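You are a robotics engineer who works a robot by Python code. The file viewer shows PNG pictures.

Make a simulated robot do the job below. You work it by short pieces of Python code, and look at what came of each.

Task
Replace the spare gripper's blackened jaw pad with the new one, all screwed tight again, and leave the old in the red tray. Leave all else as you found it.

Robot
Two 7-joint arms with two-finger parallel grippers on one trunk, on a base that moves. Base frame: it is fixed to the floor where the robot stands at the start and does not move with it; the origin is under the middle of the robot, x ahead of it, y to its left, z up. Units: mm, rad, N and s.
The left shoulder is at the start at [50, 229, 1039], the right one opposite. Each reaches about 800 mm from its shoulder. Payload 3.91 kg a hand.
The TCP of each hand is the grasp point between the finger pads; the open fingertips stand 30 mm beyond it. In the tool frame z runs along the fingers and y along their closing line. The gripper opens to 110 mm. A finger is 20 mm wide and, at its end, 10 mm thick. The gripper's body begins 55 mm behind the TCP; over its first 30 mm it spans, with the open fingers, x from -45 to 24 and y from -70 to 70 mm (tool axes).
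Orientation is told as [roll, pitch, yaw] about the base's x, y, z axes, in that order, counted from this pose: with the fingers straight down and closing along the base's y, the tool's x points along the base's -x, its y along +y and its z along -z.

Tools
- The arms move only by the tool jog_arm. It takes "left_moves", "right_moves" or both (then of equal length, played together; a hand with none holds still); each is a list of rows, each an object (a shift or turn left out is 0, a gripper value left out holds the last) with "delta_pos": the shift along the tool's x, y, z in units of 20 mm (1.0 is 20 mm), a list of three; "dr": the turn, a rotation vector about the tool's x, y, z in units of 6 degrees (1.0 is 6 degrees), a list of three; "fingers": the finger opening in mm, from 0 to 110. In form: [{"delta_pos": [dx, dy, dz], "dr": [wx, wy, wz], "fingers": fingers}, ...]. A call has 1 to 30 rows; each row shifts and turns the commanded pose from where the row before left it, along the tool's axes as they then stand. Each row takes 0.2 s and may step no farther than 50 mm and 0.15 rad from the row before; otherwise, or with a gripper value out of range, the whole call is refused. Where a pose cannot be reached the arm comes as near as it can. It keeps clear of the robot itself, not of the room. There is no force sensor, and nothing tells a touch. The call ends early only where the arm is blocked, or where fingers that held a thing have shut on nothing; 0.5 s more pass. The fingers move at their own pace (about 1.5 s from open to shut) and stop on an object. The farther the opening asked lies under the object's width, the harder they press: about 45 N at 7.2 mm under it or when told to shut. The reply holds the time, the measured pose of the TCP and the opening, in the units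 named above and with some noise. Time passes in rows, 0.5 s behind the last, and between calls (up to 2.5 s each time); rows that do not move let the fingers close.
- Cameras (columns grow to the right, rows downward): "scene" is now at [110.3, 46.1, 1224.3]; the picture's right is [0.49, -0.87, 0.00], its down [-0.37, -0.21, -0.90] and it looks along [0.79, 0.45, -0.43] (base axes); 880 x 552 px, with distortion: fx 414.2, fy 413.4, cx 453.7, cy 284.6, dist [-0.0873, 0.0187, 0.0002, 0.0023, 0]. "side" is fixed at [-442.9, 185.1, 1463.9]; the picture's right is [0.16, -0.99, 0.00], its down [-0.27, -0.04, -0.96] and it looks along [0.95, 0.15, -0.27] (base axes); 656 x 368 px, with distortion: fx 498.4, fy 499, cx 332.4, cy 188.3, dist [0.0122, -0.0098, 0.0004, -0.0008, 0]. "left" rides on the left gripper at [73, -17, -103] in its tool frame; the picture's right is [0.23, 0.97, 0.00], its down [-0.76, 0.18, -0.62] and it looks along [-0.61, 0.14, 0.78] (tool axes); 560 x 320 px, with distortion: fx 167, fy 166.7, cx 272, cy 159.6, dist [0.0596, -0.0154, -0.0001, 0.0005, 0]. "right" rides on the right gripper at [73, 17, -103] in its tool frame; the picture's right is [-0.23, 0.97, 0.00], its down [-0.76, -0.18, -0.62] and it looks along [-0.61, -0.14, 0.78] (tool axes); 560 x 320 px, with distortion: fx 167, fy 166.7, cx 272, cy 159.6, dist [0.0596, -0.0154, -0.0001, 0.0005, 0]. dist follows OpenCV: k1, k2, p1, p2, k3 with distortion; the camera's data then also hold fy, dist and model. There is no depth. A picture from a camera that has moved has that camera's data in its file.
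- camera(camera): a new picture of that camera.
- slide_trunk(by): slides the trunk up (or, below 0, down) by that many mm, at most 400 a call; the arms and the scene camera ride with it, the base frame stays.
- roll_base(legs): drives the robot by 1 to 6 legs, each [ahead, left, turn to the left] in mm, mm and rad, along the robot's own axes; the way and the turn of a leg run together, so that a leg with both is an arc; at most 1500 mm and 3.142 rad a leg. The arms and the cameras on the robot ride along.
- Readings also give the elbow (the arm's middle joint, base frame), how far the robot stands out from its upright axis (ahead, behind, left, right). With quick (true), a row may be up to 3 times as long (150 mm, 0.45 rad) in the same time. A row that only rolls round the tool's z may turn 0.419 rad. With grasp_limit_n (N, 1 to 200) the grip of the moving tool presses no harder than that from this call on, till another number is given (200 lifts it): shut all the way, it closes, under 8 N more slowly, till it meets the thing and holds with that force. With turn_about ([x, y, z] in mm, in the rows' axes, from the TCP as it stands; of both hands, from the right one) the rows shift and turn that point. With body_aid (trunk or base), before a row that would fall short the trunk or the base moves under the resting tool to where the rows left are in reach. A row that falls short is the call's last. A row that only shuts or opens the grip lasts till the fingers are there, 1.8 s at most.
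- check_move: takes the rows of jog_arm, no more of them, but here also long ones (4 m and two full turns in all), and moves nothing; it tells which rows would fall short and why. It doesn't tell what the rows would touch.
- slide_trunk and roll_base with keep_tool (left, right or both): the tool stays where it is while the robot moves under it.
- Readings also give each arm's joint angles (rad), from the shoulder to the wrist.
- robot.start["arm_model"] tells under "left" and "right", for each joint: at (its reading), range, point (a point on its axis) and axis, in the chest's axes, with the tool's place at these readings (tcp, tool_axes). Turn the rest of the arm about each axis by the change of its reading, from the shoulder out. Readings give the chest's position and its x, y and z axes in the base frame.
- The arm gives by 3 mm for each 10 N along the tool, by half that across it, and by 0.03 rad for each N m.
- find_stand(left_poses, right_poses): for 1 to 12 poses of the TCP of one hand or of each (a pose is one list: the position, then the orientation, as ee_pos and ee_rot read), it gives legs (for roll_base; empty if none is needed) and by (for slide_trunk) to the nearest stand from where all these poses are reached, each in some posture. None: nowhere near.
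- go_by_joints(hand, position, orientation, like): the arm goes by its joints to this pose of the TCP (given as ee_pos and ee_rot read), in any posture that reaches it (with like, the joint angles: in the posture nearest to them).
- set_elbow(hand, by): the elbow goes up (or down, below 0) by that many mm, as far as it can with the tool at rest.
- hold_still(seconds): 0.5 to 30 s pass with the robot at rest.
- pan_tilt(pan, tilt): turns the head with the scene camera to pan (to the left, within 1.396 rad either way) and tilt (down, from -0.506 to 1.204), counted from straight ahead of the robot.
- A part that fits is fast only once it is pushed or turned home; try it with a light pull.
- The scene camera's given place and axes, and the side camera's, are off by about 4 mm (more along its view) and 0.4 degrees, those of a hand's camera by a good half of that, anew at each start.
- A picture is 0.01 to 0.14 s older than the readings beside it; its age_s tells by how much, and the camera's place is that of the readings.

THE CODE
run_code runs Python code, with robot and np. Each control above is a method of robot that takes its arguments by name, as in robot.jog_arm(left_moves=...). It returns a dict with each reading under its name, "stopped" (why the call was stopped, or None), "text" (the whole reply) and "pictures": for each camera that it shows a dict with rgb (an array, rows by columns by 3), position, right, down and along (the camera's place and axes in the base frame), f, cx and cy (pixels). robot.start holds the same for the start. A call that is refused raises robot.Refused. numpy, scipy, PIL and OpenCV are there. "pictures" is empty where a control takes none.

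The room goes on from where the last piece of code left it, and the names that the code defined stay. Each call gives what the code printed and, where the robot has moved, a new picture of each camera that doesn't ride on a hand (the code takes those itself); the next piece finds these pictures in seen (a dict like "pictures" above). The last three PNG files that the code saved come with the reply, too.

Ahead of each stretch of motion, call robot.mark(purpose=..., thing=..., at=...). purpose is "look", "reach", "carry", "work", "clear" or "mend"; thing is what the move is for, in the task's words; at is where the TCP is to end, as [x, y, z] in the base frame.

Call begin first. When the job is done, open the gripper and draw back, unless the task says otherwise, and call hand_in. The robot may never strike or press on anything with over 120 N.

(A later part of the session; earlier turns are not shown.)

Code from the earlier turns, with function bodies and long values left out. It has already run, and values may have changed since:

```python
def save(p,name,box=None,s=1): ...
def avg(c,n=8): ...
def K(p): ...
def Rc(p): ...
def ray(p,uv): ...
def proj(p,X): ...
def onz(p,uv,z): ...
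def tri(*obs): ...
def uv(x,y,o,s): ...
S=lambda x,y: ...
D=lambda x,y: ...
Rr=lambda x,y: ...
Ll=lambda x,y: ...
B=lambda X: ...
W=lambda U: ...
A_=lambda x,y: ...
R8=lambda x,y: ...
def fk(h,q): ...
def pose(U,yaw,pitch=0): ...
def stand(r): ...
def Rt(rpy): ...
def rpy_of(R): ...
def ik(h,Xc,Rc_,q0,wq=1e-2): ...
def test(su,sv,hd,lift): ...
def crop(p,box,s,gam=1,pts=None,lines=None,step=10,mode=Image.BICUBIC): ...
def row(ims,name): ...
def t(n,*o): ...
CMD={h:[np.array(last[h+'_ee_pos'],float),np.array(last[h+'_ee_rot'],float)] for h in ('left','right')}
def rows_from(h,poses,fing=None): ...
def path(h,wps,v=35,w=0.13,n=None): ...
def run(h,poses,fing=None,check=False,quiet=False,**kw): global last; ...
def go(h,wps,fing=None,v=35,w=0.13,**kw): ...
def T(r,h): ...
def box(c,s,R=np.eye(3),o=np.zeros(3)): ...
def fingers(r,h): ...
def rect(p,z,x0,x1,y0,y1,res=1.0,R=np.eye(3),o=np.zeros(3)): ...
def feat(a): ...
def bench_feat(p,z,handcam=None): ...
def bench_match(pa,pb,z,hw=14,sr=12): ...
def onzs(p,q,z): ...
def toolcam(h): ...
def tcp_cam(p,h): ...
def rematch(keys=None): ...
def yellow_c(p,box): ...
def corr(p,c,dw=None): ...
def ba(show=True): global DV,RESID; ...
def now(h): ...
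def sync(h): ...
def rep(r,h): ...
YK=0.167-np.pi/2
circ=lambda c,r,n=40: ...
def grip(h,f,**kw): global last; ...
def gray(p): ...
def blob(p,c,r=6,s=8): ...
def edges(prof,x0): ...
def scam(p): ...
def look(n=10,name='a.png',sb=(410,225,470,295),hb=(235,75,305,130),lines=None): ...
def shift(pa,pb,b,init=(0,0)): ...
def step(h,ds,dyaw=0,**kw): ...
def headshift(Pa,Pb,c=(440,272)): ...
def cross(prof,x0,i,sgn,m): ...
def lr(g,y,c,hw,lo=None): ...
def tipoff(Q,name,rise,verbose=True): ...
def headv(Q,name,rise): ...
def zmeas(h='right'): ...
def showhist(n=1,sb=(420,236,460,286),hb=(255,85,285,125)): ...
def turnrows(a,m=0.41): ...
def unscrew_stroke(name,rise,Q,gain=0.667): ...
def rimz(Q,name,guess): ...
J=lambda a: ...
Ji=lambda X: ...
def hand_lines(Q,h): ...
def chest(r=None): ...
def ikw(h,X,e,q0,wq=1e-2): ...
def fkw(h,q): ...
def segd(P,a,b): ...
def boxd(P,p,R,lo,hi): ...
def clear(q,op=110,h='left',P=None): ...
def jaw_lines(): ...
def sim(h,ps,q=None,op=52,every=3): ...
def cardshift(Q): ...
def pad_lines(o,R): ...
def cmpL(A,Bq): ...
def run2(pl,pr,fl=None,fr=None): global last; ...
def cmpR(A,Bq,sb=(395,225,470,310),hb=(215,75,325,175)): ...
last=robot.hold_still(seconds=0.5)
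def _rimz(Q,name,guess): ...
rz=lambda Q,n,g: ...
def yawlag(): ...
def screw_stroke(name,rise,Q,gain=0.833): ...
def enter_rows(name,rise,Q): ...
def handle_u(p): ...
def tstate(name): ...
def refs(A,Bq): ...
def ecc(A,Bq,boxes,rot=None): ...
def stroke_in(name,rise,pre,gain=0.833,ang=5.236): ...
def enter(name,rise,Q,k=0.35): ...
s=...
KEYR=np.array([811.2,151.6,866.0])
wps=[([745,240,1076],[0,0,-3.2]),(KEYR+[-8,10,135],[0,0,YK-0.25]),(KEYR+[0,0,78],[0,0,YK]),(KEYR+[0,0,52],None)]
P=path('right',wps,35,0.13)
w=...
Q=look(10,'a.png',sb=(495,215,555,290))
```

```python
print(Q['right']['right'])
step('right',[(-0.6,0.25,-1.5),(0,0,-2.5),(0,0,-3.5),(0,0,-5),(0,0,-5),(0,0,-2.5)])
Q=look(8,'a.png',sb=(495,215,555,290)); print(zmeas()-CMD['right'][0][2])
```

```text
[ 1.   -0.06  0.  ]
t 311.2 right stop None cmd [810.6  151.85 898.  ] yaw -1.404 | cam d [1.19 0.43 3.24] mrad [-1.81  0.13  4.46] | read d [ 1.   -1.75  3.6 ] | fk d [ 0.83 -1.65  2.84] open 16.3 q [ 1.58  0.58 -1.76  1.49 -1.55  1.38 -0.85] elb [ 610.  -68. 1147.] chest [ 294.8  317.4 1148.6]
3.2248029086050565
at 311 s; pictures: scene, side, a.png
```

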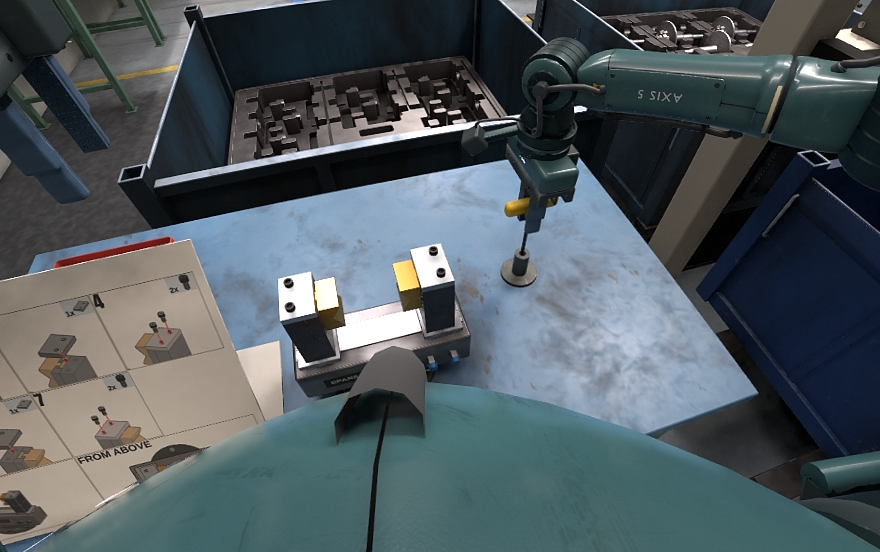

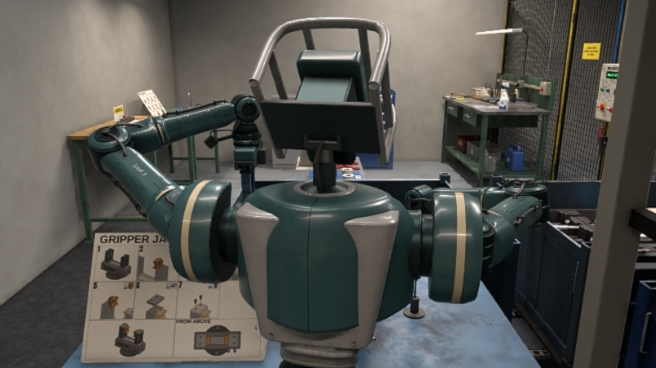

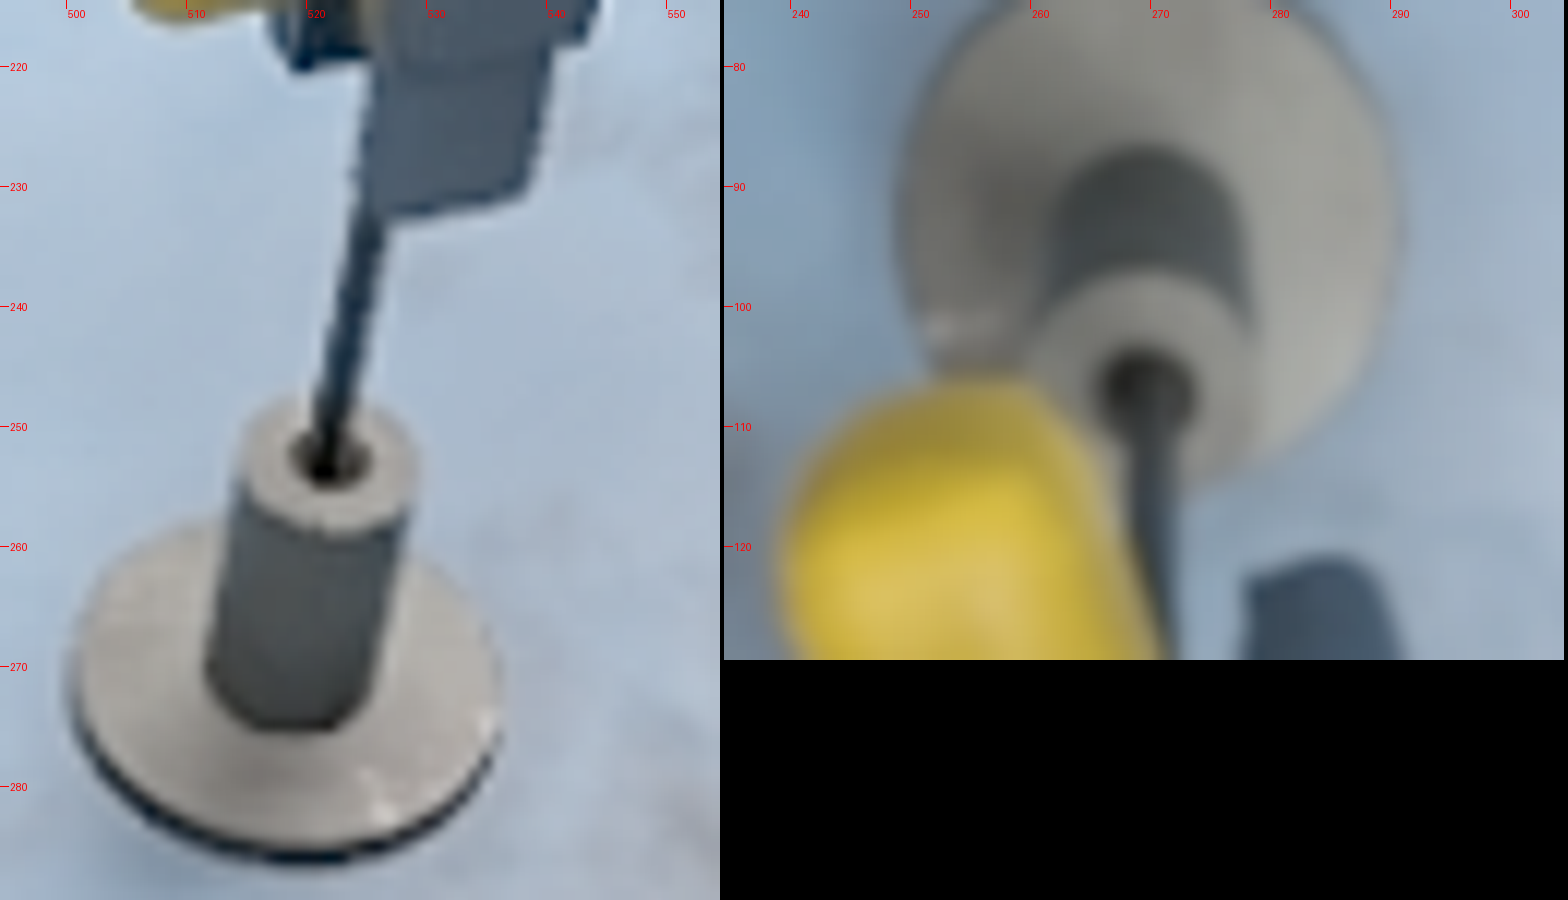

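```python
p=CMD['right'][0].copy(); p[2]=865.5
go('right',[(p,None)],v=12)
dzz=zmeas()-CMD['right'][0][2]; print(dzz)
if dzz<6 and last['stopped'] is None:
    end=p+[-25,-15,150]
    robot.mark(purpose='clear',thing='hex key in its holder',at=end.tolist())
    grip('right',40)
    go('right',[(p+[0,0,70],None),(end,None)],v=30)
Q=look(10,'a.png',sb=(490,200,560,290))
```

```text
t 312.5 right stop None cmd [810.6  151.85 865.5 ] yaw -1.404 | cam d [1.04 0.73 1.83] mrad [-1.82 -1.15  5.96] | read d [ 1.7  -0.75  2.4 ] | fk d [ 0.75 -1.37  2.15] open 16.3 q [ 1.52  0.56 -1.78  1.46 -1.59  1.33 -0.85] elb [ 611.  -61. 1132.] chest [ 294.8  317.4 1148.6]
2.1285570920709915
t 313.2 right stop None cmd [810.6  151.85 865.5 ] yaw -1.404 | cam d [1.03 0.72 1.83] mrad [-1.86 -1.14  5.96] | read d [ 1.7  -0.75  2.4 ] | fk d [ 0.75 -1.27  2.15] open 40.5 q [ 1.52  0.56 -1.78  1.46 -1.59  1.33 -0.85] elb [ 611.  -61. 1132.] chest [ 294.8  317.5 1148.6]
t 315.2 right stop None cmd [ 785.6   136.85 1015.5 ] yaw -1.404 | cam d [1.48 0.93 1.06] mrad [-0.84 -1.46  6.14] | read d [0.8  0.35 3.  ] | fk d [0.43 0.39 2.34] open 40.5 q [ 1.78  0.67 -1.68  1.62 -1.41  1.58 -0.81] elb [ 588.  -90. 1200.] chest [ 294.8  317.4 1148.4]
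at 315 s; pictures: scene, side, a.png
```

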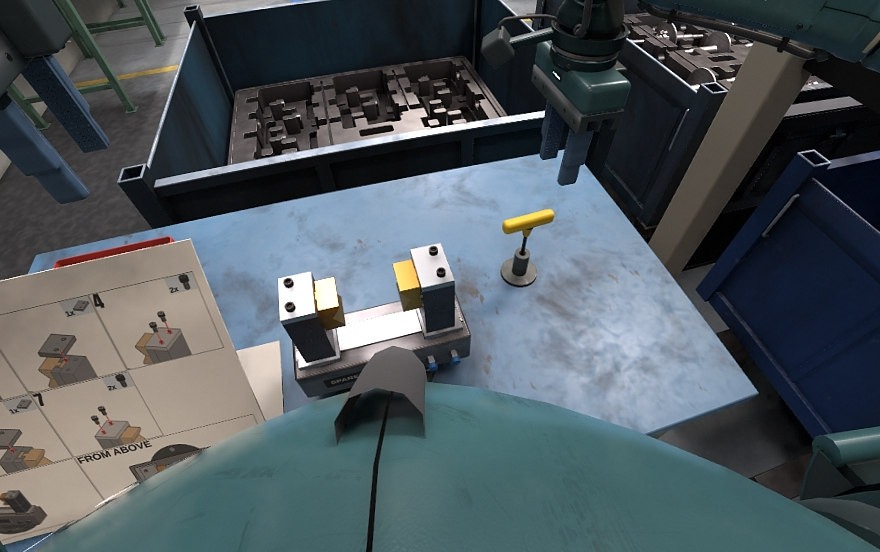

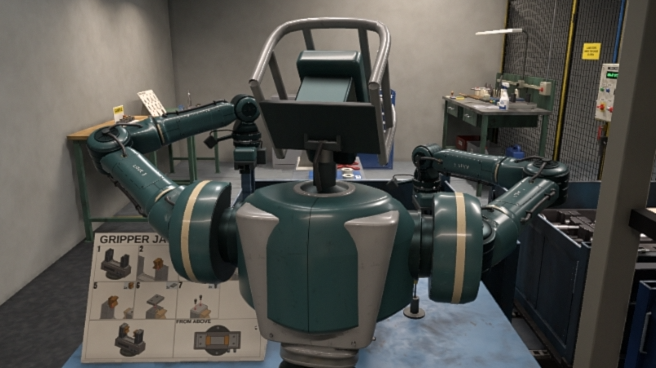

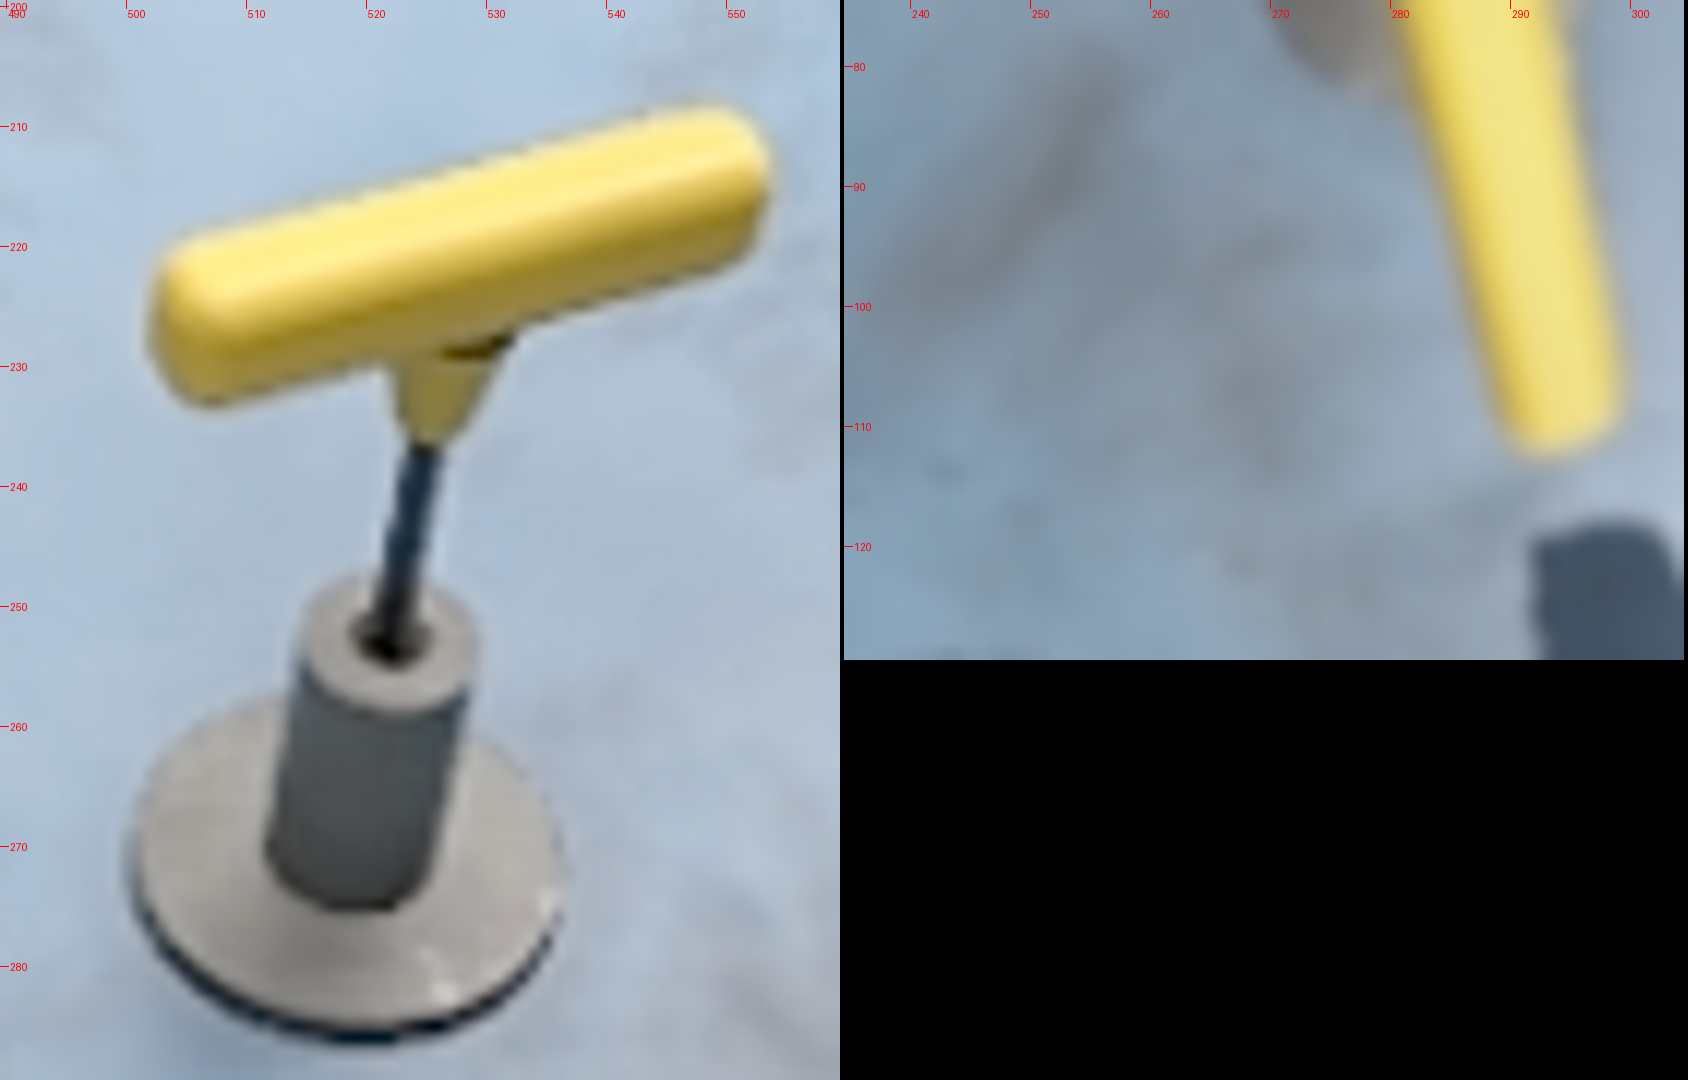

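```python
F={c:avg(c,12) for c in ['scene','left','right']}
crop(F['scene'],(265,225,485,400),6,0.8).save('a.png')
save(F['left'],'b.png',s=2.5)
save(F['right'],'c.png',s=2.5)
print(rz(F,'sn',-0.2),rz(F,'sf',-0.2))
try: print(cardshift(F))
except Exception as e: print(e)
```

```text
-0.43 -0.36
[-0.13 -0.  ]
at 315 s; pictures: a.png, b.png, c.png
```

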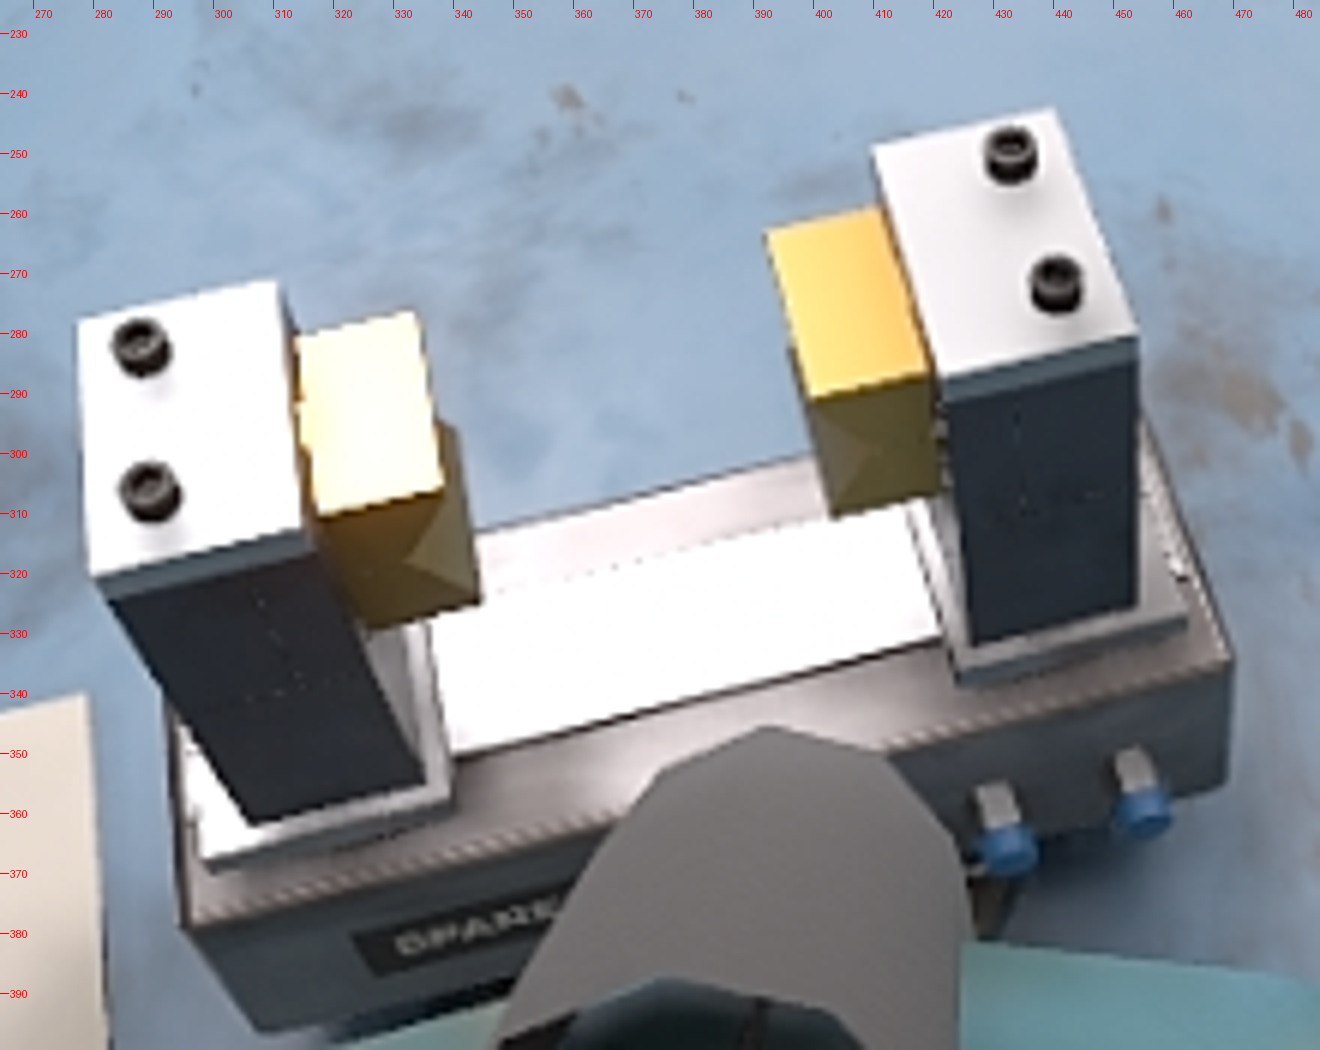

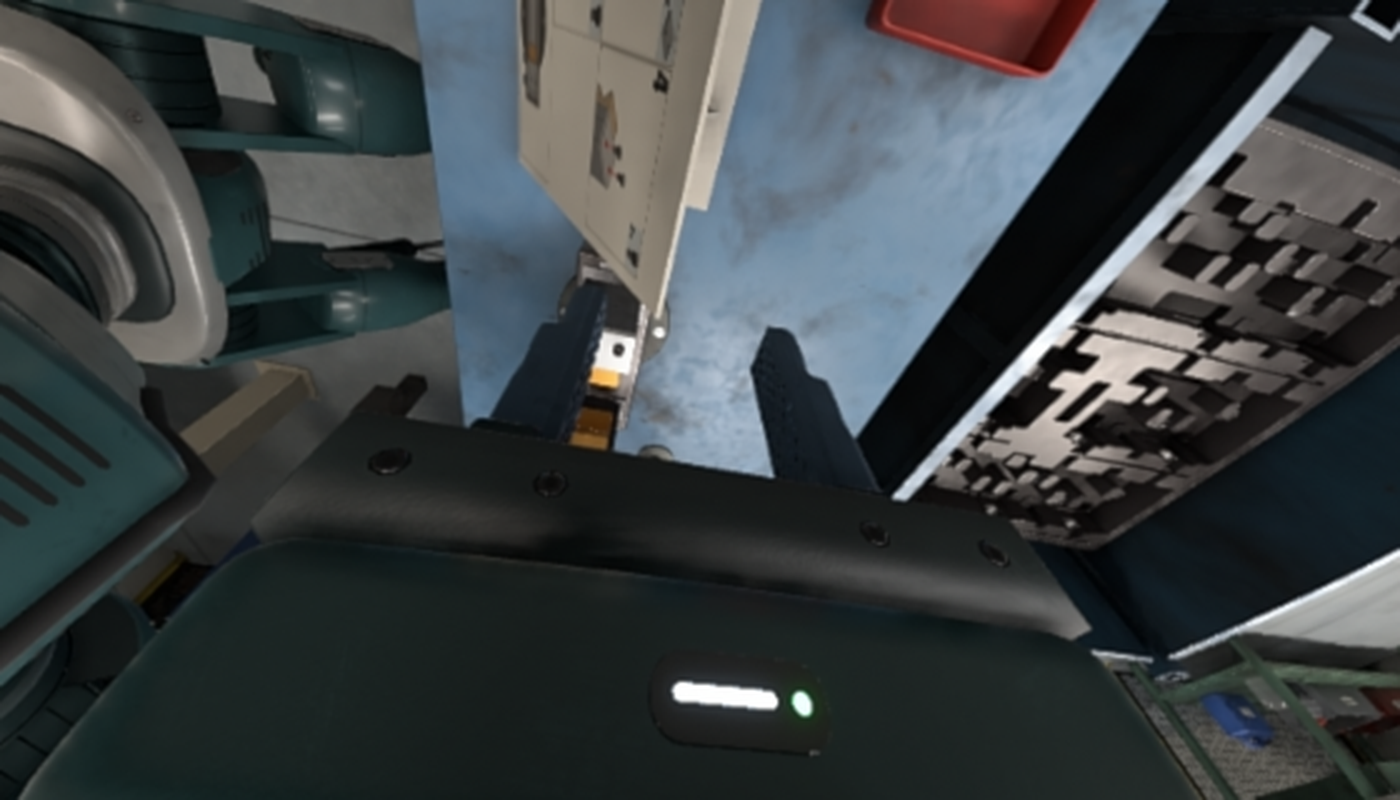

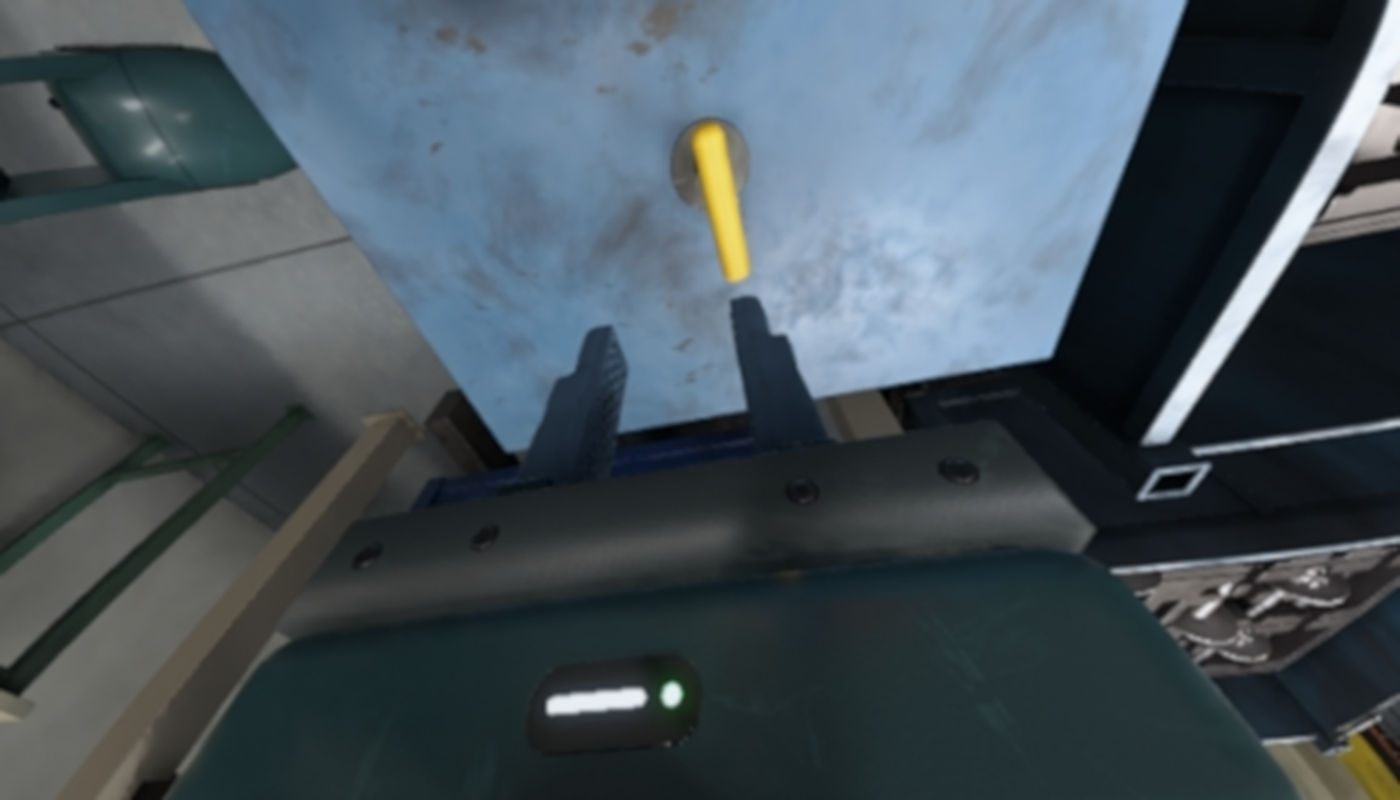

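Request:
hand_in()

```text
Handed in.
```

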